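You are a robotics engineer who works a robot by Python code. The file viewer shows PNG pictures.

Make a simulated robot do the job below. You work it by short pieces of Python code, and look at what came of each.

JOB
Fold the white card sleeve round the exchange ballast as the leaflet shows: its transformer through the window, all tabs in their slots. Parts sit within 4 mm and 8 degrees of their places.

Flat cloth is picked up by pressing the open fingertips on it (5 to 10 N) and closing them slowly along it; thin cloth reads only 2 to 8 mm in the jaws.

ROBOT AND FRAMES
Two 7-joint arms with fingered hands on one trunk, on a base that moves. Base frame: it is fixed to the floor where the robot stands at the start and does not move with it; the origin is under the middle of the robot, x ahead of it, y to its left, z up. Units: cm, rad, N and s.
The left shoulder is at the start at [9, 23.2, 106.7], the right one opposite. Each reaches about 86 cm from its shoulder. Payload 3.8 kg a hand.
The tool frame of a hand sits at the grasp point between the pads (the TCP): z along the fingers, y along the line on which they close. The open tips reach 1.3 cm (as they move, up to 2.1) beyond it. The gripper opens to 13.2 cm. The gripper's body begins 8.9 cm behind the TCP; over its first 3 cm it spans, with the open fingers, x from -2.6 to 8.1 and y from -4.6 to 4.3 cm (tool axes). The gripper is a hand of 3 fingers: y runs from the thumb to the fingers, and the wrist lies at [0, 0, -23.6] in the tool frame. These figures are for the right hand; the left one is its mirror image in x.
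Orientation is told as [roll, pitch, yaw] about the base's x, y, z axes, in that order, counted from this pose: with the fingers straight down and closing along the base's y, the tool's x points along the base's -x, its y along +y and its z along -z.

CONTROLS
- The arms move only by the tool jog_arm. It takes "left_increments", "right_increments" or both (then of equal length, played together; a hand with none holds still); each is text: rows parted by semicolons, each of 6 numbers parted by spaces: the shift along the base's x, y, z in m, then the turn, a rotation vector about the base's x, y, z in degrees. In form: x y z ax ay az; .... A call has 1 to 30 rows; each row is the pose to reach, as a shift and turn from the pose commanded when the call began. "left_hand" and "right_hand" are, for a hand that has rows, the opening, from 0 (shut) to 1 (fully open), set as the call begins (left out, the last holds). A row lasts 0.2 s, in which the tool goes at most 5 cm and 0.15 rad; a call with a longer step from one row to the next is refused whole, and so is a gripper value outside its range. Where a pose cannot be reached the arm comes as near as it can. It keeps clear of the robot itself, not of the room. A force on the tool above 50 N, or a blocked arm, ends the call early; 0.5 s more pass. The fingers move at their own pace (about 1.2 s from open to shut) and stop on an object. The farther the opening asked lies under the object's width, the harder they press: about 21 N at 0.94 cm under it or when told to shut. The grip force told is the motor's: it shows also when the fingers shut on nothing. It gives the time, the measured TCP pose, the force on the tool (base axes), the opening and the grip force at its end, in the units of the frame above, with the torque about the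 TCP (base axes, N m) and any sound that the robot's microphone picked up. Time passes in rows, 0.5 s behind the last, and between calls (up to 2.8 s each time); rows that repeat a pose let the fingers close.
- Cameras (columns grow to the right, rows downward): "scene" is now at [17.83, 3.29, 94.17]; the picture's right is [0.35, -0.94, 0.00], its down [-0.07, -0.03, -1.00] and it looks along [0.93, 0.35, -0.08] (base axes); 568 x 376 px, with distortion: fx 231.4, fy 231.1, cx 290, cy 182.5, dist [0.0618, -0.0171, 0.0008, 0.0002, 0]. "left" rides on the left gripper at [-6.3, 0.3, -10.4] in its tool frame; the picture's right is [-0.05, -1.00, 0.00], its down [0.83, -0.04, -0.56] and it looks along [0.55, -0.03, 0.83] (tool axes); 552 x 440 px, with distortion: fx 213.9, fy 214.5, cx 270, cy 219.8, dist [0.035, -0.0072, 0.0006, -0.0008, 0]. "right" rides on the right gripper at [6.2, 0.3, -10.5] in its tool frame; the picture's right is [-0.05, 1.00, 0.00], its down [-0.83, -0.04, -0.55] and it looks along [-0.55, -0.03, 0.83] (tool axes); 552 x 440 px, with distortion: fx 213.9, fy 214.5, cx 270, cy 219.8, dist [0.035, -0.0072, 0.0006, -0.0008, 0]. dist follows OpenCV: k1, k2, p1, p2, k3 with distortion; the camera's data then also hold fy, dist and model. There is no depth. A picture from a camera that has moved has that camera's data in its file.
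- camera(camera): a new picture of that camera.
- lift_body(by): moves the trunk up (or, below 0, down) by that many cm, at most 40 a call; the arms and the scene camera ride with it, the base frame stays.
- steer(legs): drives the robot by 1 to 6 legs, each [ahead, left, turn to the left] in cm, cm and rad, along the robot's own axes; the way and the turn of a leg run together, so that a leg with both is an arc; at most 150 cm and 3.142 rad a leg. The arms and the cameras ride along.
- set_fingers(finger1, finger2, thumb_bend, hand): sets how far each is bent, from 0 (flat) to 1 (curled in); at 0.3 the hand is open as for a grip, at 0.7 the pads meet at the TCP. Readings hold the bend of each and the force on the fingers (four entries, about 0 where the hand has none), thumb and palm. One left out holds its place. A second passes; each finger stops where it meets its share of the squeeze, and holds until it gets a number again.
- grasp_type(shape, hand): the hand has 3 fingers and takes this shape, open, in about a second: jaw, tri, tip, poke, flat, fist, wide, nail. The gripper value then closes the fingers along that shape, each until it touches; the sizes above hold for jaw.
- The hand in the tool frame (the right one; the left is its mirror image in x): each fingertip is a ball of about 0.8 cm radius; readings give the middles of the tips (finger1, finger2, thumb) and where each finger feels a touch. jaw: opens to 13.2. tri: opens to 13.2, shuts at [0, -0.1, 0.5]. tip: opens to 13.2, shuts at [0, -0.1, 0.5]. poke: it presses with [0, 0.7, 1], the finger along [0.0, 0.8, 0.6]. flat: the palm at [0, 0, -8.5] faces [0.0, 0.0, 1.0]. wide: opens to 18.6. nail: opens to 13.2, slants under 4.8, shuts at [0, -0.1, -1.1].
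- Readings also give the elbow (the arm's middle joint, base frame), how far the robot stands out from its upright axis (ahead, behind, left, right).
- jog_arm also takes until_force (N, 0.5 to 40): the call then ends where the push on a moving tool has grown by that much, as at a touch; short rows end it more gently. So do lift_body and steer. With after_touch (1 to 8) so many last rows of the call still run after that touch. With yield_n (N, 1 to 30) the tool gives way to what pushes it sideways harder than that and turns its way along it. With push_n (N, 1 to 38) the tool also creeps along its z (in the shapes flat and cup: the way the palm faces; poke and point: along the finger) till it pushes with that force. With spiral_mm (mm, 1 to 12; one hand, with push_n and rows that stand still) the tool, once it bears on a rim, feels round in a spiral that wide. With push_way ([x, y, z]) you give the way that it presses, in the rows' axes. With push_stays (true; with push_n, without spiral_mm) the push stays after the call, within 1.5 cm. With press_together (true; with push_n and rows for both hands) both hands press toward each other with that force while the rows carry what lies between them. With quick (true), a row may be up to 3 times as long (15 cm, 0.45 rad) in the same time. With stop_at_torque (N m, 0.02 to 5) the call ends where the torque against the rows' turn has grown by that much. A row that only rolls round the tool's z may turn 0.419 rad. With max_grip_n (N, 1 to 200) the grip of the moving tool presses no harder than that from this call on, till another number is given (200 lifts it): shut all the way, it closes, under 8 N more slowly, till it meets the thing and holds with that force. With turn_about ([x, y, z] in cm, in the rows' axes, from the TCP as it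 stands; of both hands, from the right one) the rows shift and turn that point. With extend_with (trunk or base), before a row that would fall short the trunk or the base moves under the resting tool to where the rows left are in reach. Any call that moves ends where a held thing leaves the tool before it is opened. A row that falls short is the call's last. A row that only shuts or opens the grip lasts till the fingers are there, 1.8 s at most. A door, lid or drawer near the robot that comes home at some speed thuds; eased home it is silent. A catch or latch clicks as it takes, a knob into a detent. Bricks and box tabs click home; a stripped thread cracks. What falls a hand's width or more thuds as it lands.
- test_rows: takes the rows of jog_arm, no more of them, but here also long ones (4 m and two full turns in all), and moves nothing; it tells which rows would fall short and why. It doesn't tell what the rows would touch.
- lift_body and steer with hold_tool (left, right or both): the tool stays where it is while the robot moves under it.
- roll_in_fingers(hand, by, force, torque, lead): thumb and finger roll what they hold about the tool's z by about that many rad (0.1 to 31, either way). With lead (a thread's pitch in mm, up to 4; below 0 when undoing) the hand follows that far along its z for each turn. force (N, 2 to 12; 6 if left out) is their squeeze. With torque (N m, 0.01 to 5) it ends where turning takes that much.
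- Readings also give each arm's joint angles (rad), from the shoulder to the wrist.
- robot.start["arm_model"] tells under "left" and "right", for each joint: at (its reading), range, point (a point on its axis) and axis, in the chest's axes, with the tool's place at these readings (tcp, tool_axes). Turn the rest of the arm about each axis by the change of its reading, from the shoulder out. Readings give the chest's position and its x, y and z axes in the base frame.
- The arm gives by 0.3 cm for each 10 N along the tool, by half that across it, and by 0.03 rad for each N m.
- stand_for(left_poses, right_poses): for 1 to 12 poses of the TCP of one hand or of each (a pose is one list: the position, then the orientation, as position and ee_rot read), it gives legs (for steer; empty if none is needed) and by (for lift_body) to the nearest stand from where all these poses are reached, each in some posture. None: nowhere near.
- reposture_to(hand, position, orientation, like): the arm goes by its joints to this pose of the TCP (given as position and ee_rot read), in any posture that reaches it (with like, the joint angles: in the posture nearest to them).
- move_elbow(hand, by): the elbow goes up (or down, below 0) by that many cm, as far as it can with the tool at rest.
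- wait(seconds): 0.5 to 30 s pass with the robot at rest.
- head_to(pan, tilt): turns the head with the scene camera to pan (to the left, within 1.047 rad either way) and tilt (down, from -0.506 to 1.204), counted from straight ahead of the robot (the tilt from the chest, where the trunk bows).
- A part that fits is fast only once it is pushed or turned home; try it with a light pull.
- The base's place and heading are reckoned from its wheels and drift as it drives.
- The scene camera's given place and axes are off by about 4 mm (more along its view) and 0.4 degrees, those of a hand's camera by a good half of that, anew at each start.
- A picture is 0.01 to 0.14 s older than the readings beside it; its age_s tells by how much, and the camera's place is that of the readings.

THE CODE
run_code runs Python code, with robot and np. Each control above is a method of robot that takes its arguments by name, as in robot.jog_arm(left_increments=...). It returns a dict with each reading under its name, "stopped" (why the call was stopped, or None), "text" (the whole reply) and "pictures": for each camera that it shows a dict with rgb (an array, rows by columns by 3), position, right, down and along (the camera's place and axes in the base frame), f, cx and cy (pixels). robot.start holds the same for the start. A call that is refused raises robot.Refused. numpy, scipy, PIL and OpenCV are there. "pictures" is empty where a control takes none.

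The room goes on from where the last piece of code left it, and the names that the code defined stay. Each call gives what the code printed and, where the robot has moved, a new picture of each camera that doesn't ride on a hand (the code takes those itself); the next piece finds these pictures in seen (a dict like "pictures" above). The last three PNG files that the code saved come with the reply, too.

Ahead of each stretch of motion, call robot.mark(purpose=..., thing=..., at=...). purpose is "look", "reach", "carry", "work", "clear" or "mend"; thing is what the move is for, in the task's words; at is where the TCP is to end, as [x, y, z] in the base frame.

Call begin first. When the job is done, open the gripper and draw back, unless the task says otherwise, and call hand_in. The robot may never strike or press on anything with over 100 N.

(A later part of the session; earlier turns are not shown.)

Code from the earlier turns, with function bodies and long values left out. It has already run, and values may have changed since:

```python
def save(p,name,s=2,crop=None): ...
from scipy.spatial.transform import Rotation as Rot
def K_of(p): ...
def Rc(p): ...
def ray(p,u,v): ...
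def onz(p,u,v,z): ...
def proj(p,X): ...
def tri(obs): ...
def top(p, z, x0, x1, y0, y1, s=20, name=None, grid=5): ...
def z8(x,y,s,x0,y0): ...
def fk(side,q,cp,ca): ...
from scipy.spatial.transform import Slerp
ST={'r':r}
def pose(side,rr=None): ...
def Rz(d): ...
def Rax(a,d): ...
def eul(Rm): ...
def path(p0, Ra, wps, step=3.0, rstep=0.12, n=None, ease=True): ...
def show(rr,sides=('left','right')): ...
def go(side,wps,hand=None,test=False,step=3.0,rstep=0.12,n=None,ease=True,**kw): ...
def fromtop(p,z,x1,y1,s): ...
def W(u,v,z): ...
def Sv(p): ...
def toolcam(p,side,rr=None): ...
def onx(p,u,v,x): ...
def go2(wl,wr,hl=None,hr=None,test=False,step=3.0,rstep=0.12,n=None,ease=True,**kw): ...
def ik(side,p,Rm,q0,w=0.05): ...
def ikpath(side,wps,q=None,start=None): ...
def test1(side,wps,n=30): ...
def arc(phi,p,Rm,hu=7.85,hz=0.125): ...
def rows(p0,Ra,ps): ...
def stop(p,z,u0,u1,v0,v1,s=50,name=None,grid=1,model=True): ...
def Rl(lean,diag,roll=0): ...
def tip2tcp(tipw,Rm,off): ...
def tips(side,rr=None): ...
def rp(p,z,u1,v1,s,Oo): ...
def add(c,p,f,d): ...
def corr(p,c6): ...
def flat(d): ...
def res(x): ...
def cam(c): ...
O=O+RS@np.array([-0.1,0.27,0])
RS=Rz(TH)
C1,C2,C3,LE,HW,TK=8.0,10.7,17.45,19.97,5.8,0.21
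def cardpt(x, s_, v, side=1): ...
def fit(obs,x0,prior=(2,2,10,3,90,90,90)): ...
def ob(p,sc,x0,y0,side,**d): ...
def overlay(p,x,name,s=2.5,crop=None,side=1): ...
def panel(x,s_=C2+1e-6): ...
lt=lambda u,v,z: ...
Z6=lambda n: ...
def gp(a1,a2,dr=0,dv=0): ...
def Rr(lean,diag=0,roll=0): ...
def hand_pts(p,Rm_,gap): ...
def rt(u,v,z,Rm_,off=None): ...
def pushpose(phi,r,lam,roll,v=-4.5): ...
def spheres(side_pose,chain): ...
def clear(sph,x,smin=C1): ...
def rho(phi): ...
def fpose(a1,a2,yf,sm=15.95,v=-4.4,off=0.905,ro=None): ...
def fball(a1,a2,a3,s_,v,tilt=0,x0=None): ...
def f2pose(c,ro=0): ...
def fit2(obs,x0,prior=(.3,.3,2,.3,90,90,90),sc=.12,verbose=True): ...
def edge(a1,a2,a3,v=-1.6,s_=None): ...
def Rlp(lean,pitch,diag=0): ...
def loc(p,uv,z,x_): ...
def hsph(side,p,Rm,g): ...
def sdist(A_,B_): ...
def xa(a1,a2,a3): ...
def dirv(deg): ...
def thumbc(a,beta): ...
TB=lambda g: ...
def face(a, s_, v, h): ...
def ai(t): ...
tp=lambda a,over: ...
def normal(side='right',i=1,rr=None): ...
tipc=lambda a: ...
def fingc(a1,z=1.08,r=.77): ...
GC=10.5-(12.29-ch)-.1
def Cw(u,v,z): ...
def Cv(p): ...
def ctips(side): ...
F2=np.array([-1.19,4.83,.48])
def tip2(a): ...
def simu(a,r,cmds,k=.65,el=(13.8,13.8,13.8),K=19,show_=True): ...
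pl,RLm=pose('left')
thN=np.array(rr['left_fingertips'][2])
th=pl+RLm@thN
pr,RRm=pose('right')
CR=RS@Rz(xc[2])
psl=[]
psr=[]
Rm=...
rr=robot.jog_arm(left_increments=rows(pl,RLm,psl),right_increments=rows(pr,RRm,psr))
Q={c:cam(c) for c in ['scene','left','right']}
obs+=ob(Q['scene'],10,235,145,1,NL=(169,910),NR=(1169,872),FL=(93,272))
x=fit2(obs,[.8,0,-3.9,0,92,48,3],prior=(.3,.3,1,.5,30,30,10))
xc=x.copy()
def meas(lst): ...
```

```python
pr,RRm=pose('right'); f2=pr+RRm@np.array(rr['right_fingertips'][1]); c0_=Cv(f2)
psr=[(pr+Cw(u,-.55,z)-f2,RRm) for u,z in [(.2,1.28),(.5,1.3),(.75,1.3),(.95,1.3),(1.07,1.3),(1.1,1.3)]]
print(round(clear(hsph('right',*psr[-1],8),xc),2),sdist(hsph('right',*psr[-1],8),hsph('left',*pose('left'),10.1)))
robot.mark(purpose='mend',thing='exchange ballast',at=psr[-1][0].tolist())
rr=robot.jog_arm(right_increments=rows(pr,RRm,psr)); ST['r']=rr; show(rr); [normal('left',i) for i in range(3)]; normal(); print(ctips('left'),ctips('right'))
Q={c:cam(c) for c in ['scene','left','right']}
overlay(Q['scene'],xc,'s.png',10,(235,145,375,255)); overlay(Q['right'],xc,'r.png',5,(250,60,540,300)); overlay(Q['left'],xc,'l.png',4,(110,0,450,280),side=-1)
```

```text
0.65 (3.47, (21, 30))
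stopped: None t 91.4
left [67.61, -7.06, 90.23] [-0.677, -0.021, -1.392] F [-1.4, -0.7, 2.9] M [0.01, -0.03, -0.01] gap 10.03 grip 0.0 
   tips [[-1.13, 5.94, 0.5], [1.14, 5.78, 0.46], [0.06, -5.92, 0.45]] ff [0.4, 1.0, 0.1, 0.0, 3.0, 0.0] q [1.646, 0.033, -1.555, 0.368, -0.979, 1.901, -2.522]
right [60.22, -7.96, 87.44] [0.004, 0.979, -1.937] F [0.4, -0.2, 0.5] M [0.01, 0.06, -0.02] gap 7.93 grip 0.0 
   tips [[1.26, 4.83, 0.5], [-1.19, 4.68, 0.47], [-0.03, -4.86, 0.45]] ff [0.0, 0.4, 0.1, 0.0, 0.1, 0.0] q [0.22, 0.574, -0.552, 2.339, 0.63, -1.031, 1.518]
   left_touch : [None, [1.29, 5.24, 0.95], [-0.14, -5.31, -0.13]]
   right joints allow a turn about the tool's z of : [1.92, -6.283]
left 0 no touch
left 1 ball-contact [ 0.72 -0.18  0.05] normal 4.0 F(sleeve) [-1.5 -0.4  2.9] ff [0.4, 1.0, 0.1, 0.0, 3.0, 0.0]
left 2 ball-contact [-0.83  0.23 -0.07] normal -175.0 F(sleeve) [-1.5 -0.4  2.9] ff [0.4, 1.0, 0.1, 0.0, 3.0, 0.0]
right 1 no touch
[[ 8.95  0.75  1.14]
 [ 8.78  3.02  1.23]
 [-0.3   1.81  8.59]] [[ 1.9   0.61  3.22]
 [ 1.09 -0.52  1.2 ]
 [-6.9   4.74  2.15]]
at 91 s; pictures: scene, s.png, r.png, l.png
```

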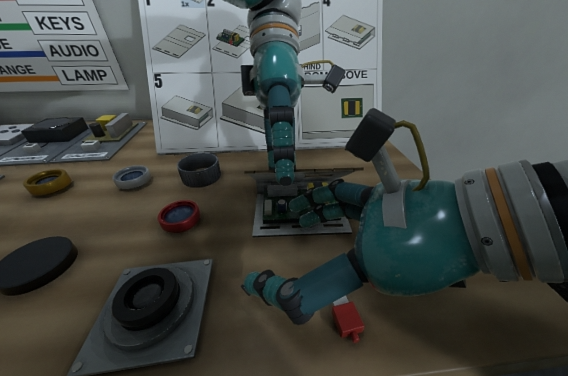

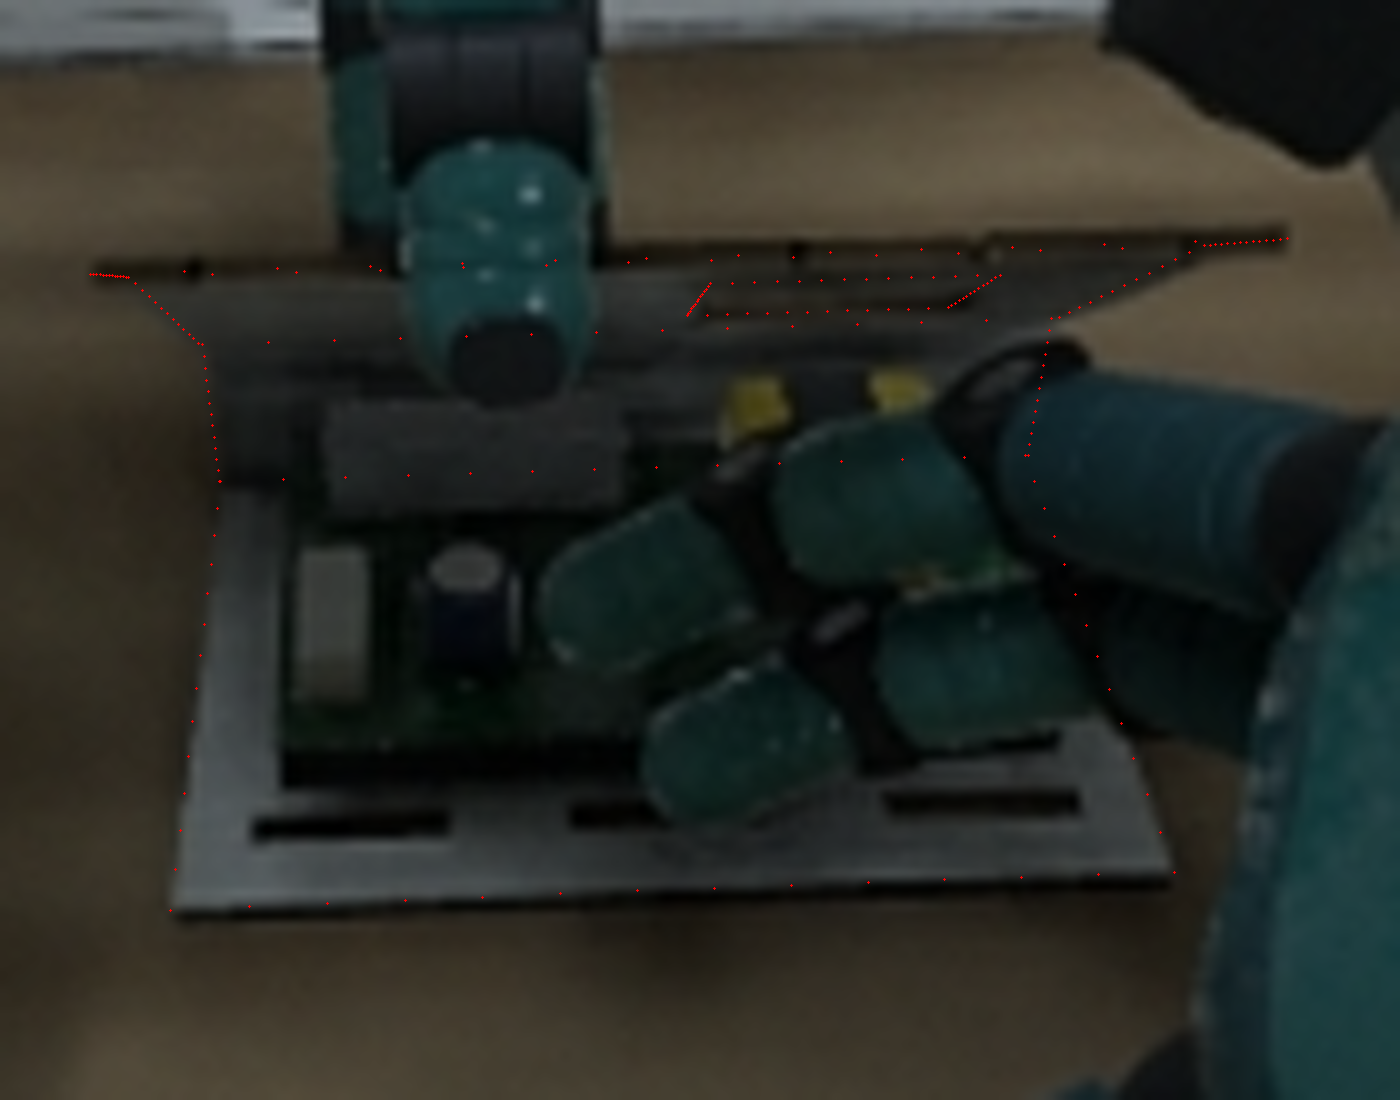

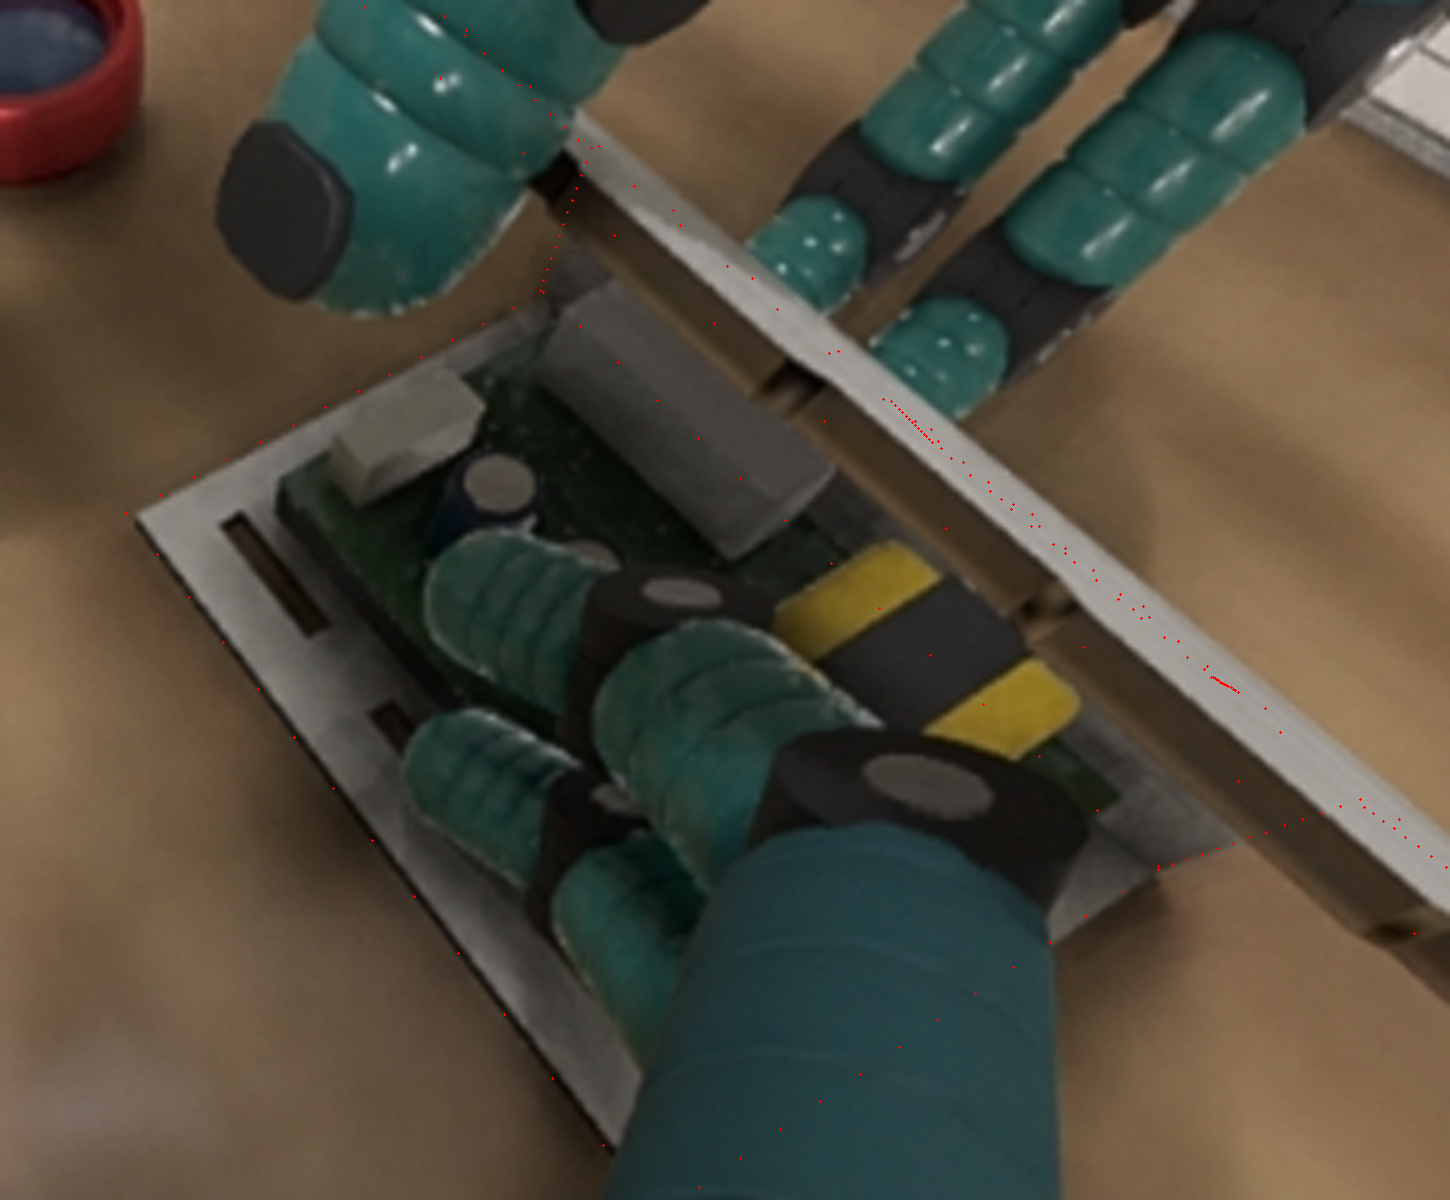

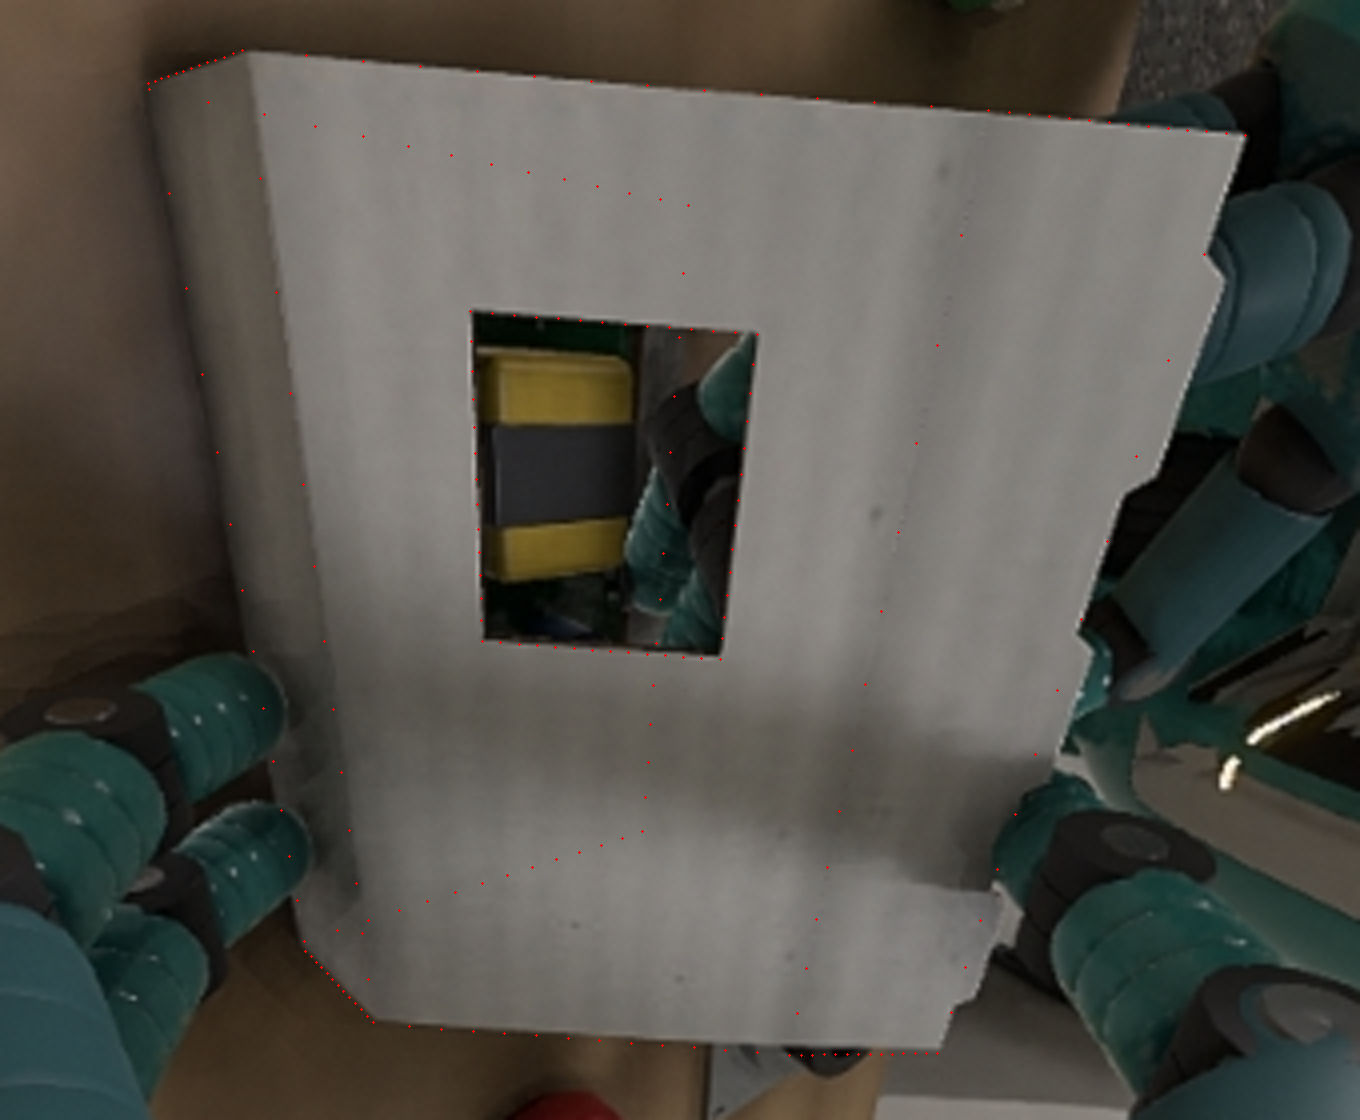

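```python
meas([('right',5,250,60,dict(NL=((135,513),.25),s1F=((218,526),.25),s1B=((243,511),.25),bFL=((280,480),.81),bBR=((1121,797),.81))),
      ('left',4,110,0,dict(coreBR=((494,425),3.26),coreBL=((498,526),3.26),coreFR=((637,424),3.26),coreFL=((630,518),3.26))),
      ('scene',10,235,145,dict(NL=((172,910),.25),NR=((1171,873),.25),s1B=((255,818),.25),s3B=((1077,789),.25),bFLbot=((284,787),.25),bFLtop=((281,751),.81),bFRbot=((1060,751),.25)))])
```

```text
right {'NL': [0.1, 5.7], 's1F': [1.03, 4.82], 's1B': [1.49, 4.84], 'bFL': [1.97, 4.68], 'bBR': [7.78, -4.86]}
left {'coreBR': [5.66, -2.9], 'coreBL': [5.64, -1.77], 'coreFR': [3.44, -2.94], 'coreFL': [3.48, -1.77]}
scene {'NL': [-0.04, 5.77], 'NR': [-0.06, -5.74], 's1B': [1.34, 4.91], 's3B': [1.32, -4.98], 'bFLbot': [1.83, 4.59], 'bFLtop': [1.88, 4.59], 'bFRbot': [1.97, -4.92]}
at 91 s; pictures: none, as the robot has not moved
```

```python
def straddle(a,tipT,fT,zf=1.2,yaw=None):
    """pose that puts tool point tipT on the flap's end and the fingers' mean fT at height zf"""
    CR=RS@Rz(xc[2]); t=Cv(tipc(a)); d=fT-tipT; L=np.hypot(d[1],d[2]); al=np.degrees(np.arctan2(d[2],d[1]))
    el=np.degrees(np.arcsin((t[2]-zf)/L)); pt=el-al
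    Rm=Rlp(0,pt,xc[2] if yaw is None else yaw); p=tipc(a)-Rm@tipT
    return p,Rm,pt,Cv(p+Rm@fT)
pl,RLm=pose('left'); pr,RRm=pose('right'); a0=xc[4:].copy(); a0[2]=6.5
tipT=RLm.T@(tipc(a0)-pl); ft=np.array(rr['left_fingertips']); fT=ft[:2].mean(0); print(tipT.round(2),fT.round(2),Cv(tipc(a0)).round(2))
p,Rm,pt,f=straddle(a0,tipT,fT,1.19); print('check',(p-pl).round(2),np.degrees(Rot.from_matrix(Rm@RLm.T).as_rotvec()).round(1),f.round(2),Cv(fingc(a0[0],1.19)).round(2))
off=f[0]-Cv(fingc(a0[0],1.19))[0]
def solve_a1(phi,a3,tipT,fT,zf=1.2):
    from scipy.optimize import brentq
    return brentq(lambda a1: straddle((a1,phi-a1,a3),tipT,fT,zf)[3][0]-Cv(fingc(a1,zf))[0]-off,60,125)
for phi in (139,145,150,155,158,162,170,180,184.5):
    print(phi,[round(solve_a1(phi,7,tipT+np.array([0,g/2,0]),fT-np.array([0,g/2,0])),1) for g in (0,.35,.7)])
f2=pr+RRm@F2
wp=[(0,-.6,1.5),(-2,-1.1,2.4),(-3.5,-1.8,4.5),(-3.3,-2.2,7.2),(-2.4,-2.3,8.4)]
psr=path(pr,RRm,[(pr+Cw(*c)-f2,RRm) for c in wp],n=11)
phis=[139.1,139.1,139.1,140,142,145,148.5,152,155,157,158]
psl=[];AA=[]
for phi in phis:
    a1=solve_a1(phi,6.5+.5*(phi>141),tipT,fT); a=(a1,phi-a1,6.5+.5*(phi>141)); p,Rm,pt,f=straddle(a,tipT,fT); psl.append((p,Rm)); AA.append(a)
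k0=psl[0]; psl=[(p-k0[0]+pl,Rm@k0[1].T@RLm) for p,Rm in psl]
for a,l,r in zip(AA,psl,psr): print(np.round(a,1),Cv(r[0]+RRm@F2).round(1),round(clear(hsph('right',*r,8),xa(*a)),2),sdist(hsph('left',*l,10.1),hsph('right',*r,8)),Cv(l[0]+l[1]@fT).round(2))
A={'left_increments':rows(pl,RLm,psl),'right_increments':rows(pr,RRm,psr)}
print(robot.test_rows(**A)['text'][:300])
```

```text
[ 0.12 -5.23 -0.18] [0.01 5.86 0.48] [0.62 1.9  8.64]
check [ 0.03 -0.14  0.01] [-1.2 -0.3 -0.9] [8.88 1.59 1.21] [8.8  1.9  1.19]
139 [94.7, 78.4, 63.2]
145 [97.3, 81.6, 66.8]
150 [99.9, 84.6, 70.1]
155 [102.8, 87.8, 73.7]
158 [104.6, 89.9, 76.0]
162 [107.2, 92.7, 79.1]
170 [112.8, 98.7, 85.7]
180 [120.5, 106.8, 94.4]
184.5 [124.2, 110.7, 98.5]
[94.5 44.6  6.5] [ 0.8 -0.6  1.3] 0.95 (3.31, (30, 21)) [8.86 1.88 1.19]
[94.5 44.6  6.5] [ 0.  -0.6  1.5] 1.24 (3.06, (30, 19)) [8.86 1.88 1.19]
[94.5 44.6  6.5] [-1.  -0.8  1.9] 1.66 (2.84, (30, 18)) [8.86 1.88 1.19]
[94.9 45.1  6.5] [-2.  -1.1  2.4] 2.13 (2.67, (30, 17)) [8.85 1.89 1.19]
[95.9 46.1  7. ] [-2.6 -1.4  3.3] 1.84 (2.01, (30, 15)) [8.84 1.91 1.18]
[97.3 47.7  7. ] [-3.3 -1.7  4.2] 1.59 (1.46, (30, 15)) [8.81 1.93 1.18]
[99.1 49.4  7. ] [-3.4 -1.9  5.2] 1.22 (1.13, (30, 15)) [8.78 1.95 1.18]
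[101.  51.   7.] [-3.4 -2.1  6.3] 1.26 (1.32, (32, 15)) [8.75 1.98 1.18]
[102.8  52.2   7. ] [-3.1 -2.2  7.4] 1.14 (1.36, (36, 15)) [8.72 1.99 1.18]
[104.  53.   7.] [-2.6 -2.3  8.1] 1.33 (1.14, (38, 15)) [8.7  2.   1.18]
[104.6  53.4   7. ] [-2.4 -2.3  8.4] 1.63 (1.02, (38, 15)) [8.69 2.01 1.18]
right hand would fall short: row 6, 7, 8, 9, 10, 11 (row 6: joint 4 at its end (1 is at the shoulder); short by 0.3 cm and 0.0 rad; the last pose is in reach with the trunk moved by -35.0 cm; with extend_with the robot looks for a place from which the rows are in reach)
left fingertips at the last p
at 91 s; pictures: scene
```

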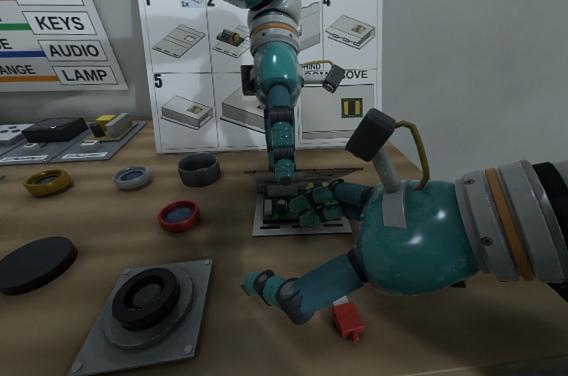

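```python
Lend=[(Cw(4.4,1.9,2.0),Rlp(0,-2,xc[2]),7.1),(Cw(3.4,1.9,2.2),Rlp(0,8,xc[2]),9.4)]
for dg in (0,-12,-18):
  for ln in (56,62):
    for v in (-1.9,-3.2):
        Rm=Rr(ln,dg+xc[2]); out=[]
        for z in (3.5,5.2):
            S=hsph('right',Cw(1.75,v,z)-Rm@F2,Rm,8); out.append(min(sdist(hsph('left',p,R_,g),S)[0] for p,R_,g in Lend))
        print(dg,ln,v,out,round(min(c[2]-r for c,r in hsph('right',Cw(1.75,v,3.3)-Rm@F2,Rm,8)[45:])-O[2],1))
RH2=Rr(58,-14+xc[2]); sl=Slerp([0,1],Rot.from_matrix([RRm,RH2]))
wp=[((0,-.6,1.5),0),((-2,-1.1,2.4),.15),((-3.5,-1.8,4.5),.6),((-3.3,-2.2,7.2),.95),((-2.4,-2.4,8.4),1)]
psr=path(pr,RRm,[(Cw(*c)-sl(k).as_matrix()@F2,sl(k).as_matrix()) for c,k in wp],n=11)
print(robot.test_rows(right_increments=rows(pr,RRm,psr+[(Cw(1.75,-2.5,6)-RH2@F2,RH2),(Cw(1.75,-2.5,3.2)-RH2@F2,RH2)]))['text'][:300])
```

```text
0 56 -1.9 [1.31, -0.19] 6.2
0 56 -3.2 [1.8, 0.3] 6.2
0 62 -1.9 [1.59, 0.42] 5.1
0 62 -3.2 [2.41, 0.88] 5.1
-12 56 -1.9 [1.64, 0.2] 6.2
-12 56 -3.2 [2.03, 0.52] 6.2
-12 62 -1.9 [1.77, 0.66] 5.1
-12 62 -3.2 [2.57, 1.1] 5.1
-18 56 -1.9 [1.78, 0.36] 6.2
-18 56 -3.2 [2.13, 0.65] 6.2
-18 62 -1.9 [1.87, 0.82] 5.1
-18 62 -3.2 [2.67, 1.24] 5.1
every row is in reach
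right fingertips at the last pose, as now bent (base frame): [[65.5, -10.5, 90.2], [65.3, -11.8, 88.2], [55.8, -10.3, 89.3]]
at 91 s; pictures: scene
```

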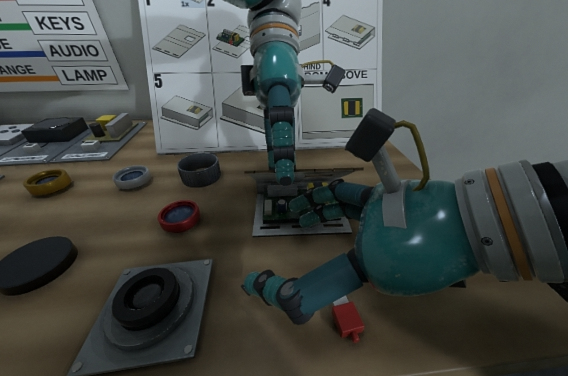

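```python
RH2=Rr(61,-15+xc[2]); sl=Slerp([0,1],Rot.from_matrix([RRm,RH2]))
wp=[((0,-.6,1.5),0),((-2,-1.2,2.4),.15),((-3.4,-2,4.5),.6),((-3.1,-2.5,7.0),.95),((-2.0,-2.8,8.2),1)]
psr=path(pr,RRm,[(Cw(*c)-sl(k).as_matrix()@F2,sl(k).as_matrix()) for c,k in wp],n=11)
dg=np.array([0,.175,0]); tT2=tipT+dg; fT2=fT-dg; CR=RS@Rz(xc[2])
fw=pl+RLm@fT2; xc2=xc.copy()
a1e=91.5; pe=straddle((a1e,158-a1e,7),tT2,fT2)[2]; p_0=straddle(a0,tipT,fT,1.19)[2]; print(p_0,pe)
ks=[0,0,.02,.08,.2,.36,.54,.72,.87,.96,1]; psl=[]
for k in ks:
    Rm=Rax(CR[:,1],(pe-p_0+1.2)*k)@RLm; f=fw+np.array([0,0,(O[2]+1.22-fw[2])*min(1,3*k)]); psl.append((f-Rm@fT2,Rm))
for k,l,r in zip(ks,psl,psr):
    t=Cv(l[0]+l[1]@tT2); phi=139+19*k; print(t.round(2),Cv(r[0]+r[1]@F2).round(1),round(clear(hsph('right',*r,8),xa(90,phi-90,7)),2),sdist(hsph('left',*l,10.1),hsph('right',*r,8)))
A={'left_increments':rows(pl,RLm,psl),'right_increments':rows(pr,RRm,psr)}
t=robot.test_rows(**A)['text']; print(t[:200])
if t.startswith('every'):
    GC-=.36
    robot.mark(purpose='work',thing='white card sleeve',at=psl[-1][0].tolist())
    rr=robot.jog_arm(**A,left_hand=GC/13.33); ST['r']=rr; show(rr); [normal('left',i) for i in range(3)]; normal(); print(ctips('left'),ctips('right'))
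    Q={c:cam(c) for c in ['scene','left','right']}
    xx=xa(91.5,66.5,7)
    overlay(Q['scene'],xx,'s.png',10,(235,145,375,255),side=-1); overlay(Q['right'],xx,'r.png',4,(230,80,550,380),side=-1); overlay(Q['left'],xx,'l.png',4,(110,0,450,280),side=-1)
```

```text
38.73052553562215 22.891190413605717
[0.76 1.9  8.53] [ 0.8 -0.6  1.3] 1.08 (3.3, (30, 21))
[0.76 1.9  8.53] [-0.1 -0.6  1.5] 1.39 (3.05, (30, 19))
[0.72 1.9  8.49] [-1.  -0.9  2. ] 1.78 (2.83, (30, 18))
[0.61 1.9  8.35] [-2.  -1.2  2.4] 2.19 (2.66, (30, 16))
[0.4  1.9  8.07] [-2.6 -1.5  3.3] 1.88 (2.05, (30, 15))
[0.13 1.9  7.7 ] [-3.1 -1.8  4.1] 1.65 (1.63, (30, 15))
[-0.16  1.9   7.29] [-3.3 -2.1  5.1] 1.62 (1.47, (30, 15))
[-0.43  1.9   6.88] [-3.2 -2.3  6.2] 1.49 (1.74, (32, 15))
[-0.64  1.9   6.52] [-2.9 -2.6  7.2] 1.36 (1.93, (34, 15))
[-0.76  1.9   6.31] [-2.3 -2.7  7.9] 1.31 (1.8, (37, 15))
[-0.81  1.9   6.21] [-2.  -2.8  8.2] 1.49 (1.77, (37, 15))
every row is in reach
left fingertips at the last pose, as now bent (base frame): [[72.1, -7.4, 86.1], [71.6, -5.1, 86.0], [61.3, -8.0, 90.9]]
right fingertips at the last pose, as now bent (base fram
stopped: None t 94.1
left [66.76, -7.12, 89.04] [-0.42, -0.027, -1.402] F [-1.2, -1.9, 2.3] M [-0.03, 0.03, 0.0] gap 9.82 grip 3.4 
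   tips [[-1.17, 5.64, 0.52], [1.2, 5.65, 0.46], [0.06, -5.92, 0.45]] ff [0.4, 0.8, 0.1, 0.0, 3.2, 0.1] q [1.674, 0.337, -1.566, 1.073, -1.082, 1.52, -2.197]
right [56.8, -11.92, 94.57] [-0.001, 1.066, -1.691] F [0.1, -0.3, -0.1] M [0.0, -0.01, 0.04] gap 7.99 grip 0.1 
   tips [[1.26, 4.83, 0.5], [-1.21, 4.74, 0.63], [-0.03, -4.86, 0.45]] ff [0.0, 0.0, 0.1, 0.0, 0.0, 0.0] q [0.255, 0.874, -0.408, 2.456, 1.162, -0.906, 1.319]
   left_touch : [[-1.13, 5.14, 1.05], [1.31, 5.05, 0.93], [0.02, -5.3, -0.48]]
   left joints allow a turn about the tool's z of : [0.873, -5.585]
   right joints allow a turn about the tool's z of : [2.094, -6.283]
left 0 ball-contact [ 0.67 -0.06  0.28] normal 23.0 F(sleeve) [-1.6 -1.6  2.3] ff [0.4, 0.8, 0.1, 0.0, 3.2, 0.1]
left 1 ball-contact [ 0.73 -0.14  0.19] normal 14.0 F(sleeve) [-1.6 -1.6  2.3] ff [0.4, 0.8, 0.1, 0.0, 3.2, 0.1]
left 2 ball-contact [-0.94  0.07 -0.6 ] normal -148.0 F(sleeve) [-1.6 -1.6  2.3] ff [0.4, 0.8, 0.1, 0.0, 3.2, 0.1]
right 1 no touch
[[ 8.71  0.76  1.3 ]
 [ 8.69  3.13  1.28]
 [-1.85  1.89  6.04]] [[ -1.88  -1.65  10.43]
 [ -2.25  -2.67   8.2 ]
 [-11.4    0.27   9.33]]
at 94 s; pictures: scene, s.png, r.png, l.png
```

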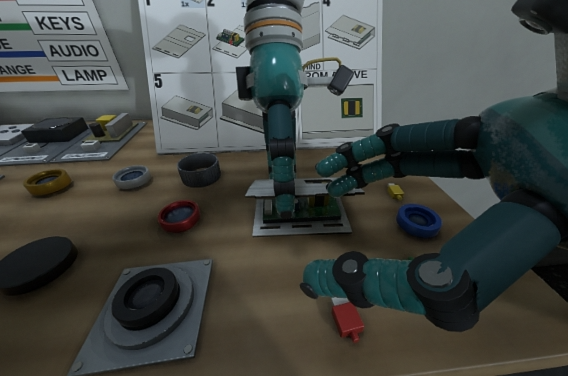

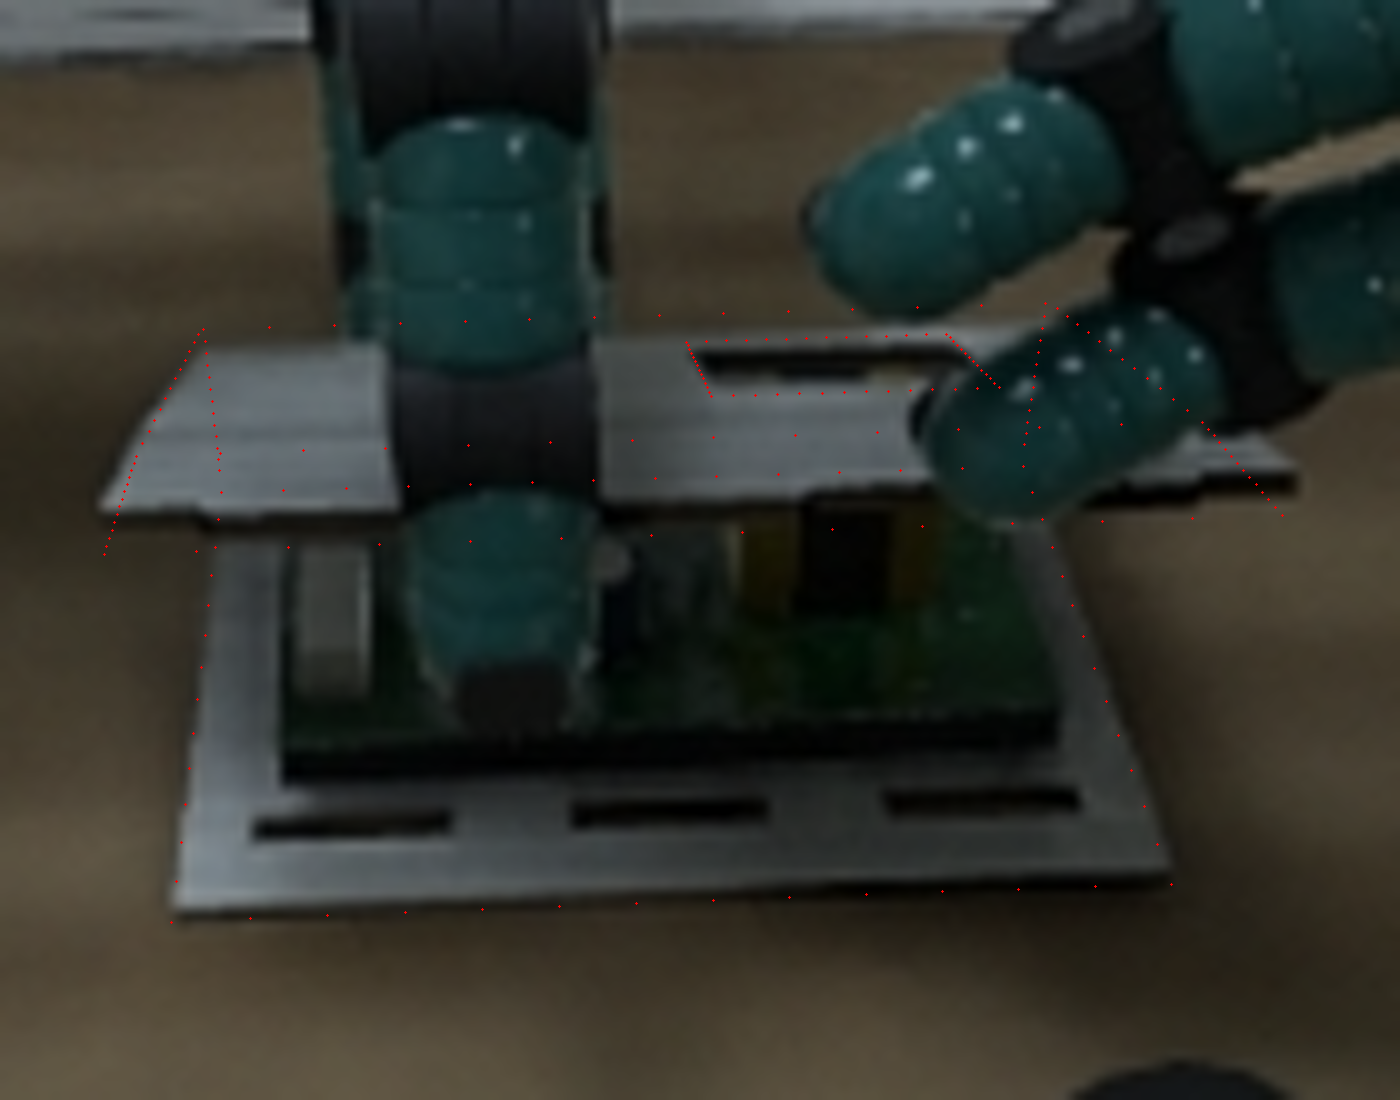

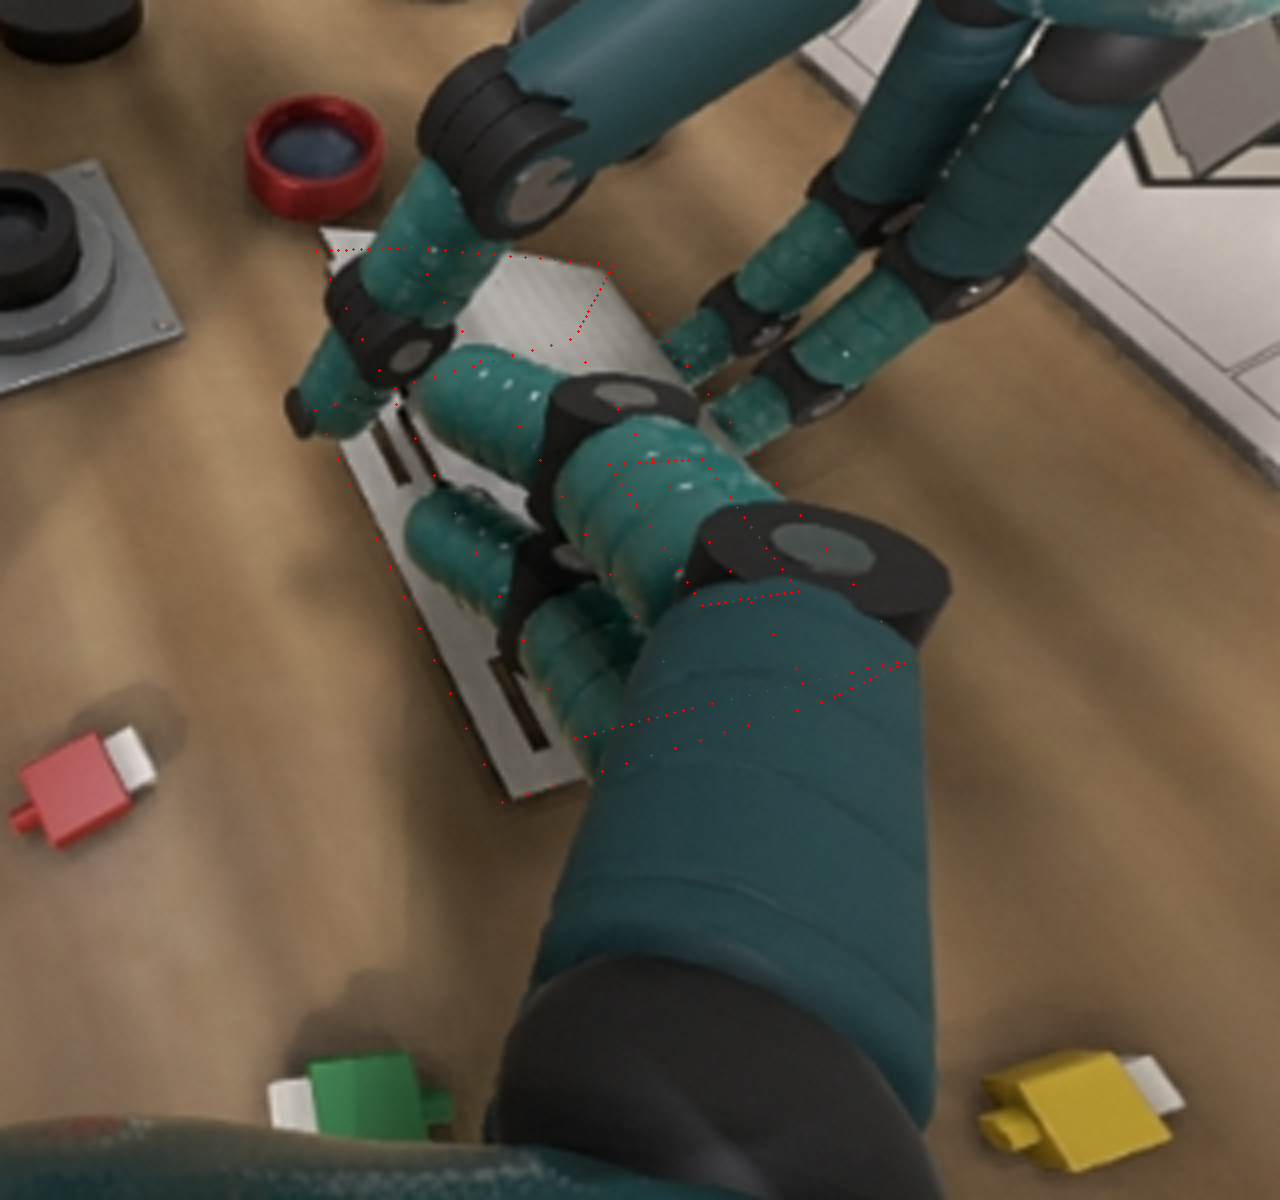

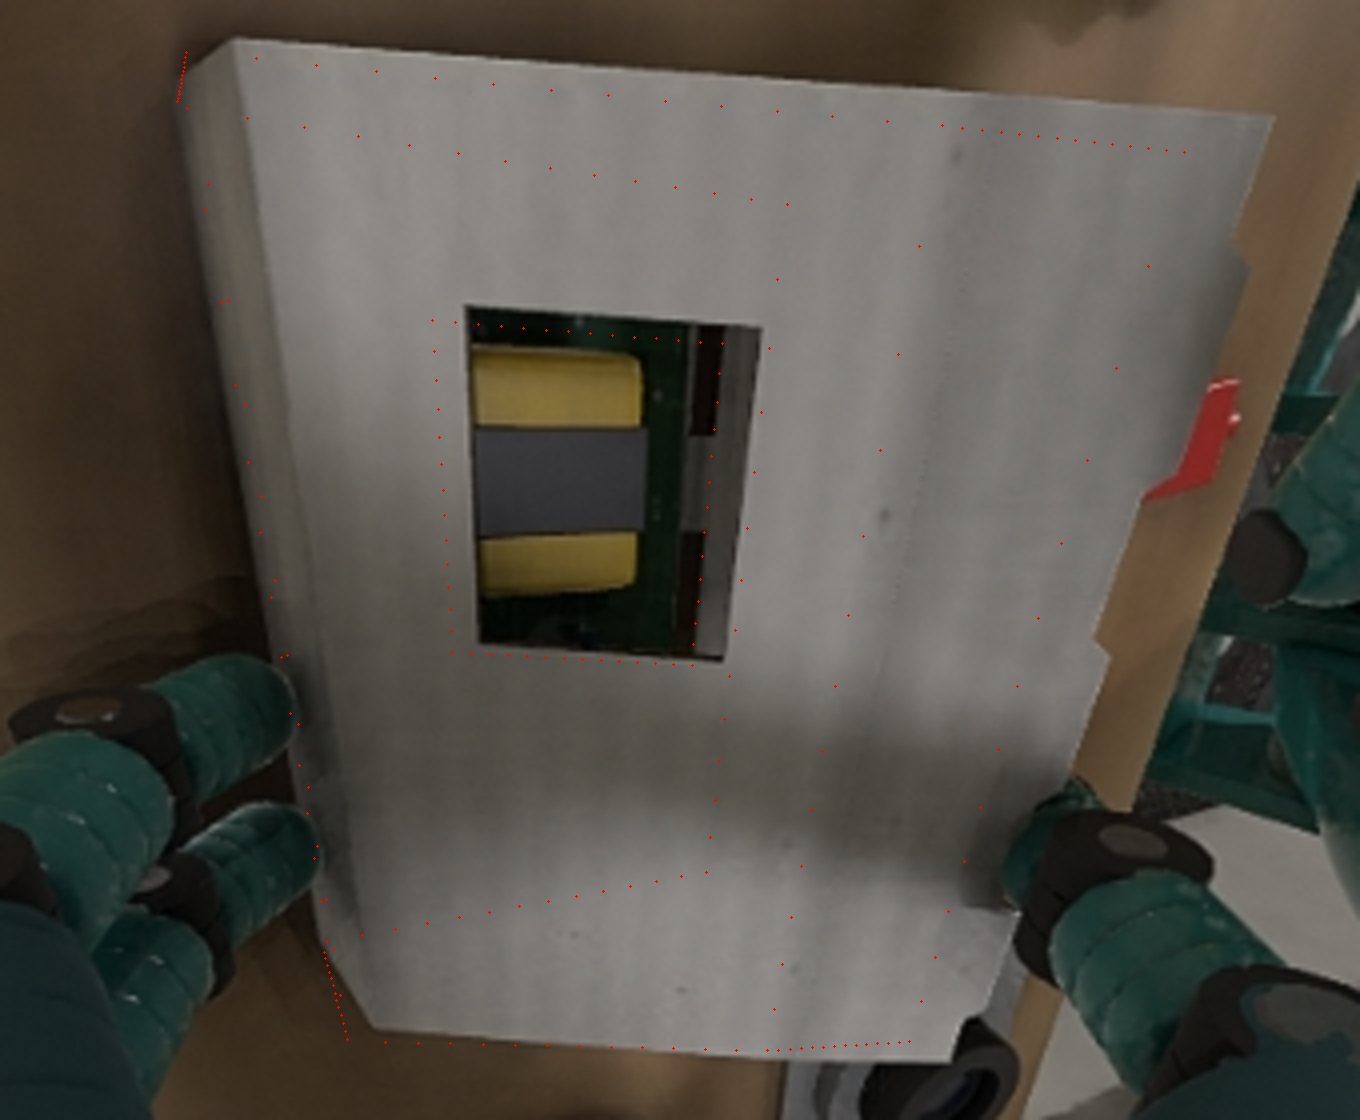

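```python
obs=ob(Q['left'],4,110,0,-1,k1R=(176,80),c2R=(234,38),FR=(1275,117),wNR=(464,304),wFR=(764,328),wNL=(478,642),wFL=(724,663),k1L=(325,950),c2L=(375,1028),FL=(950,1062))
obs+=ob(Q['right'],4,230,80,1,NR=(512,798))+ob(Q['right'],4,230,80,-1,FL=(321,227),c2L=(604,270))
obs+=ob(Q['scene'],10,235,145,1,NL=(171,908),NR=(1171,873))+ob(Q['scene'],10,235,145,-1,FL=(98,510),FR=(1297,472),c2L=(200,352),wNL=(692,352),wFL=(711,380))
x=fit2(obs,[.85,0,-3.9,0,100,56,5],prior=(.3,.3,1,.5,30,30,10))
xc=x.copy(); xc[3]=0
meas([('left',4,110,0,dict(coreFR=((648,428),3.26),coreFL=((643,530),3.26),s3B=((688,436),.25),s3F=((715,436),.25)))])
print(Cv(cardpt(x,LE,1.9,0)),Cv(cardpt(x,C3,1.9,0)),Cv(cardpt(x,C2,1.9,0)),Cv(cardpt(x,12.62,1.9,1)),ctips('left'),ctips('right'))
```

```text
x [ 9.000e-01 -7.000e-02 -3.830e+00 -2.000e-02  9.975e+01  5.294e+01
  9.210e+00] sd [0.08 0.07 0.1  0.34 0.64 1.09 2.6 ] rms 0.69 cam offs [ 0.06  0.09 -0.12 -0.09 -0.03 -0.02  0.02 -0.05  0.06]
[('k1R', [-0.5, 1.0]), ('c2R', [-0.6, -0.5]), ('FR', [-0.2, -0.2]), ('wNR', [0.9, 0.2]), ('wFR', [0.1, -0.2]), ('wNL', [1.0, 0.5]), ('wFL', [0.4, 0.1]), ('k1L', [-0.5, -1.8]), ('c2L', [-0.4, 0.3]), ('FL', [-0.6, 0.3]), ('NR', [-0.2, 0.4]), ('FL', [0.1, -0.0]), ('c2L', [-0.2, -0.2]), ('NL', [0.1, 0.4]), ('NR', [0.3, -0.1]), ('FL', [-0.1, -0.0]), ('FR', [-0.1, -0.3]), ('c2L', [0.2, -0.3]), ('wNL', [-0.4, -0.2]), ('wFL', [0.3, 0.2])]
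left {'coreFR': [3.5, -3.04], 'coreFL': [3.49, -1.88], 's3B': [1.41, -2.71], 's3F': [0.92, -2.72]}
[-0.84888152  1.9         6.64513148] [1.54629625 1.9        5.8618541 ] [7.54337367 1.9        2.76386081] [5.78934731 1.9        3.55177992] [[ 8.66  0.81  1.3 ]
 [ 8.65  3.18  1.28]
 [-1.89  1.96  6.04]] [[ -1.93  -1.58  10.43]
 [ -2.3   -2.6    8.2 ]
 [-11.45   0.35   9.33]]
at 94 s; pictures: none, as the robot has not moved
```

```python
pl,RLm=pose('left'); pr,RRm=pose('right'); a0=xc[4:].copy(); a0[2]=8
tipT=RLm.T@(tipc(a0)-pl); ft=np.array(rr['left_fingertips']); fT=ft[:2].mean(0); print(tipT.round(2),fT.round(2),Cv(tipc(a0)).round(2))
p,Rm,pt,f=straddle(a0,tipT,fT,1.29); print('check',pt,(p-pl).round(2),np.degrees(Rot.from_matrix(Rm@RLm.T).as_rotvec()).round(1),f.round(2),Cv(fingc(a0[0],1.29)).round(2))
off=f[0]-Cv(fingc(a0[0],1.29))[0]
for phi,a3 in ((152.7,8),(157,7),(162,6),(167,6),(172,6),(180,6),(184.5,6)):
    print(phi,[round(solve_a1(phi,a3,tipT+np.array([0,g/2,0]),fT-np.array([0,g/2,0]),1.25),1) for g in (0,.35,.45,.55,.8,.9)], round(straddle((92,phi-92,a3),tipT,fT,1.25)[2],1))
```

```text
[-0.04 -5.23 -0.57] [0.02 5.64 0.49] [-0.83  1.9   6.7 ]
check 24.069699874901058 [ 0.01 -0.06  0.  ] [-0.  -0.  -0.8] [8.66 1.86 1.3 ] [8.68 1.9  1.29]
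Traceback (most recent call last):
  File "code96", line 6, in <module>
    print(phi,[round(solve_a1(phi,a3,tipT+np.array([0,g/2,0]),fT-np.array([0,g/2,0]),1.25),1) for g in (0,.35,.45,.55,.8,.9)], round(straddle((92,phi-92,a3),tipT,fT,1.25)[2],1))
                     ~~~~~~~~^^^^^^^^^^^^^^^^^^^^^^^^^^^^^^^^^^^^^^^^^^^^^^^^^^^^^^^^^^^^^
  File "code92", line 13, in solve_a1
    return brentq(lambda a1: straddle((a1,phi-a1,a3),tipT,fT,zf)[3][0]-Cv(fingc(a1,zf))[0]-off,60,125)
ValueError: f(a) and f(b) must have different signs
at 94 s; pictures: none, as the robot has not moved
```

```python
def solve_a1(phi,a3,tipT,fT,zf=1.2):
    from scipy.optimize import brentq
    return brentq(lambda a1: straddle((a1,phi-a1,a3),tipT,fT,zf)[3][0]-Cv(fingc(a1,zf))[0]-off,35,140)
for phi,a3 in ((152.7,8),(157,7),(162,6),(167,6),(172,6),(180,6),(184.5,6)):
    print(phi,[round(solve_a1(phi,a3,tipT+np.array([0,g/2,0]),fT-np.array([0,g/2,0]),1.25),1) for g in (0,.35,.45,.55,.8,.9)], round(straddle((92,phi-92,a3),tipT,fT,1.25)[2],1))
```

```text
Traceback (most recent call last):
  File "code97", line 5, in <module>
    print(phi,[round(solve_a1(phi,a3,tipT+np.array([0,g/2,0]),fT-np.array([0,g/2,0]),1.25),1) for g in (0,.35,.45,.55,.8,.9)], round(straddle((92,phi-92,a3),tipT,fT,1.25)[2],1))
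                     ~~~~~~~~^^^^^^^^^^^^^^^^^^^^^^^^^^^^^^^^^^^^^^^^^^^^^^^^^^^^^^^^^^^^^
  File "code97", line 3, in solve_a1
    return brentq(lambda a1: straddle((a1,phi-a1,a3),tipT,fT,zf)[3][0]-Cv(fingc(a1,zf))[0]-off,35,140)
ValueError: f(a) and f(b) must have different signs
at 94 s; pictures: none, as the robot has not moved
```

```python
def need(a,zf=1.25):
    d=Cv(tipc(a))-Cv(fingc(a[0],zf))-np.array([off,0,0]); L=np.hypot(d[0],d[2]); return (fT-tipT)[1]-np.sqrt(L*L-(fT-tipT)[2]**2)
for phi,a3 in ((152.7,8),(157,7),(162,6),(167,6),(172,6),(180,6),(184.5,6)):
    print(phi,[round(need((a1,phi-a1,a3)),2) for a1 in (100,96,92,88,84)], round(straddle((92,phi-92,a3),tipT,fT,1.25)[2],1))
```

```text
152.7 [np.float64(-0.04), np.float64(0.05), np.float64(0.14), np.float64(0.23), np.float64(0.33)] 24.5
157 [np.float64(0.02), np.float64(0.11), np.float64(0.2), np.float64(0.3), np.float64(0.4)] 21.0
162 [np.float64(0.09), np.float64(0.18), np.float64(0.28), np.float64(0.38), np.float64(0.48)] 16.8
167 [np.float64(0.18), np.float64(0.28), np.float64(0.38), np.float64(0.49), np.float64(0.59)] 12.4
172 [np.float64(0.28), np.float64(0.38), np.float64(0.49), np.float64(0.6), np.float64(0.7)] 8.1
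180 [np.float64(0.46), np.float64(0.57), np.float64(0.68), np.float64(0.79), np.float64(0.89)] 1.2
184.5 [np.float64(0.57), np.float64(0.68), np.float64(0.8), np.float64(0.9), np.float64(1.01)] -2.6
at 94 s; pictures: none, as the robot has not moved
```

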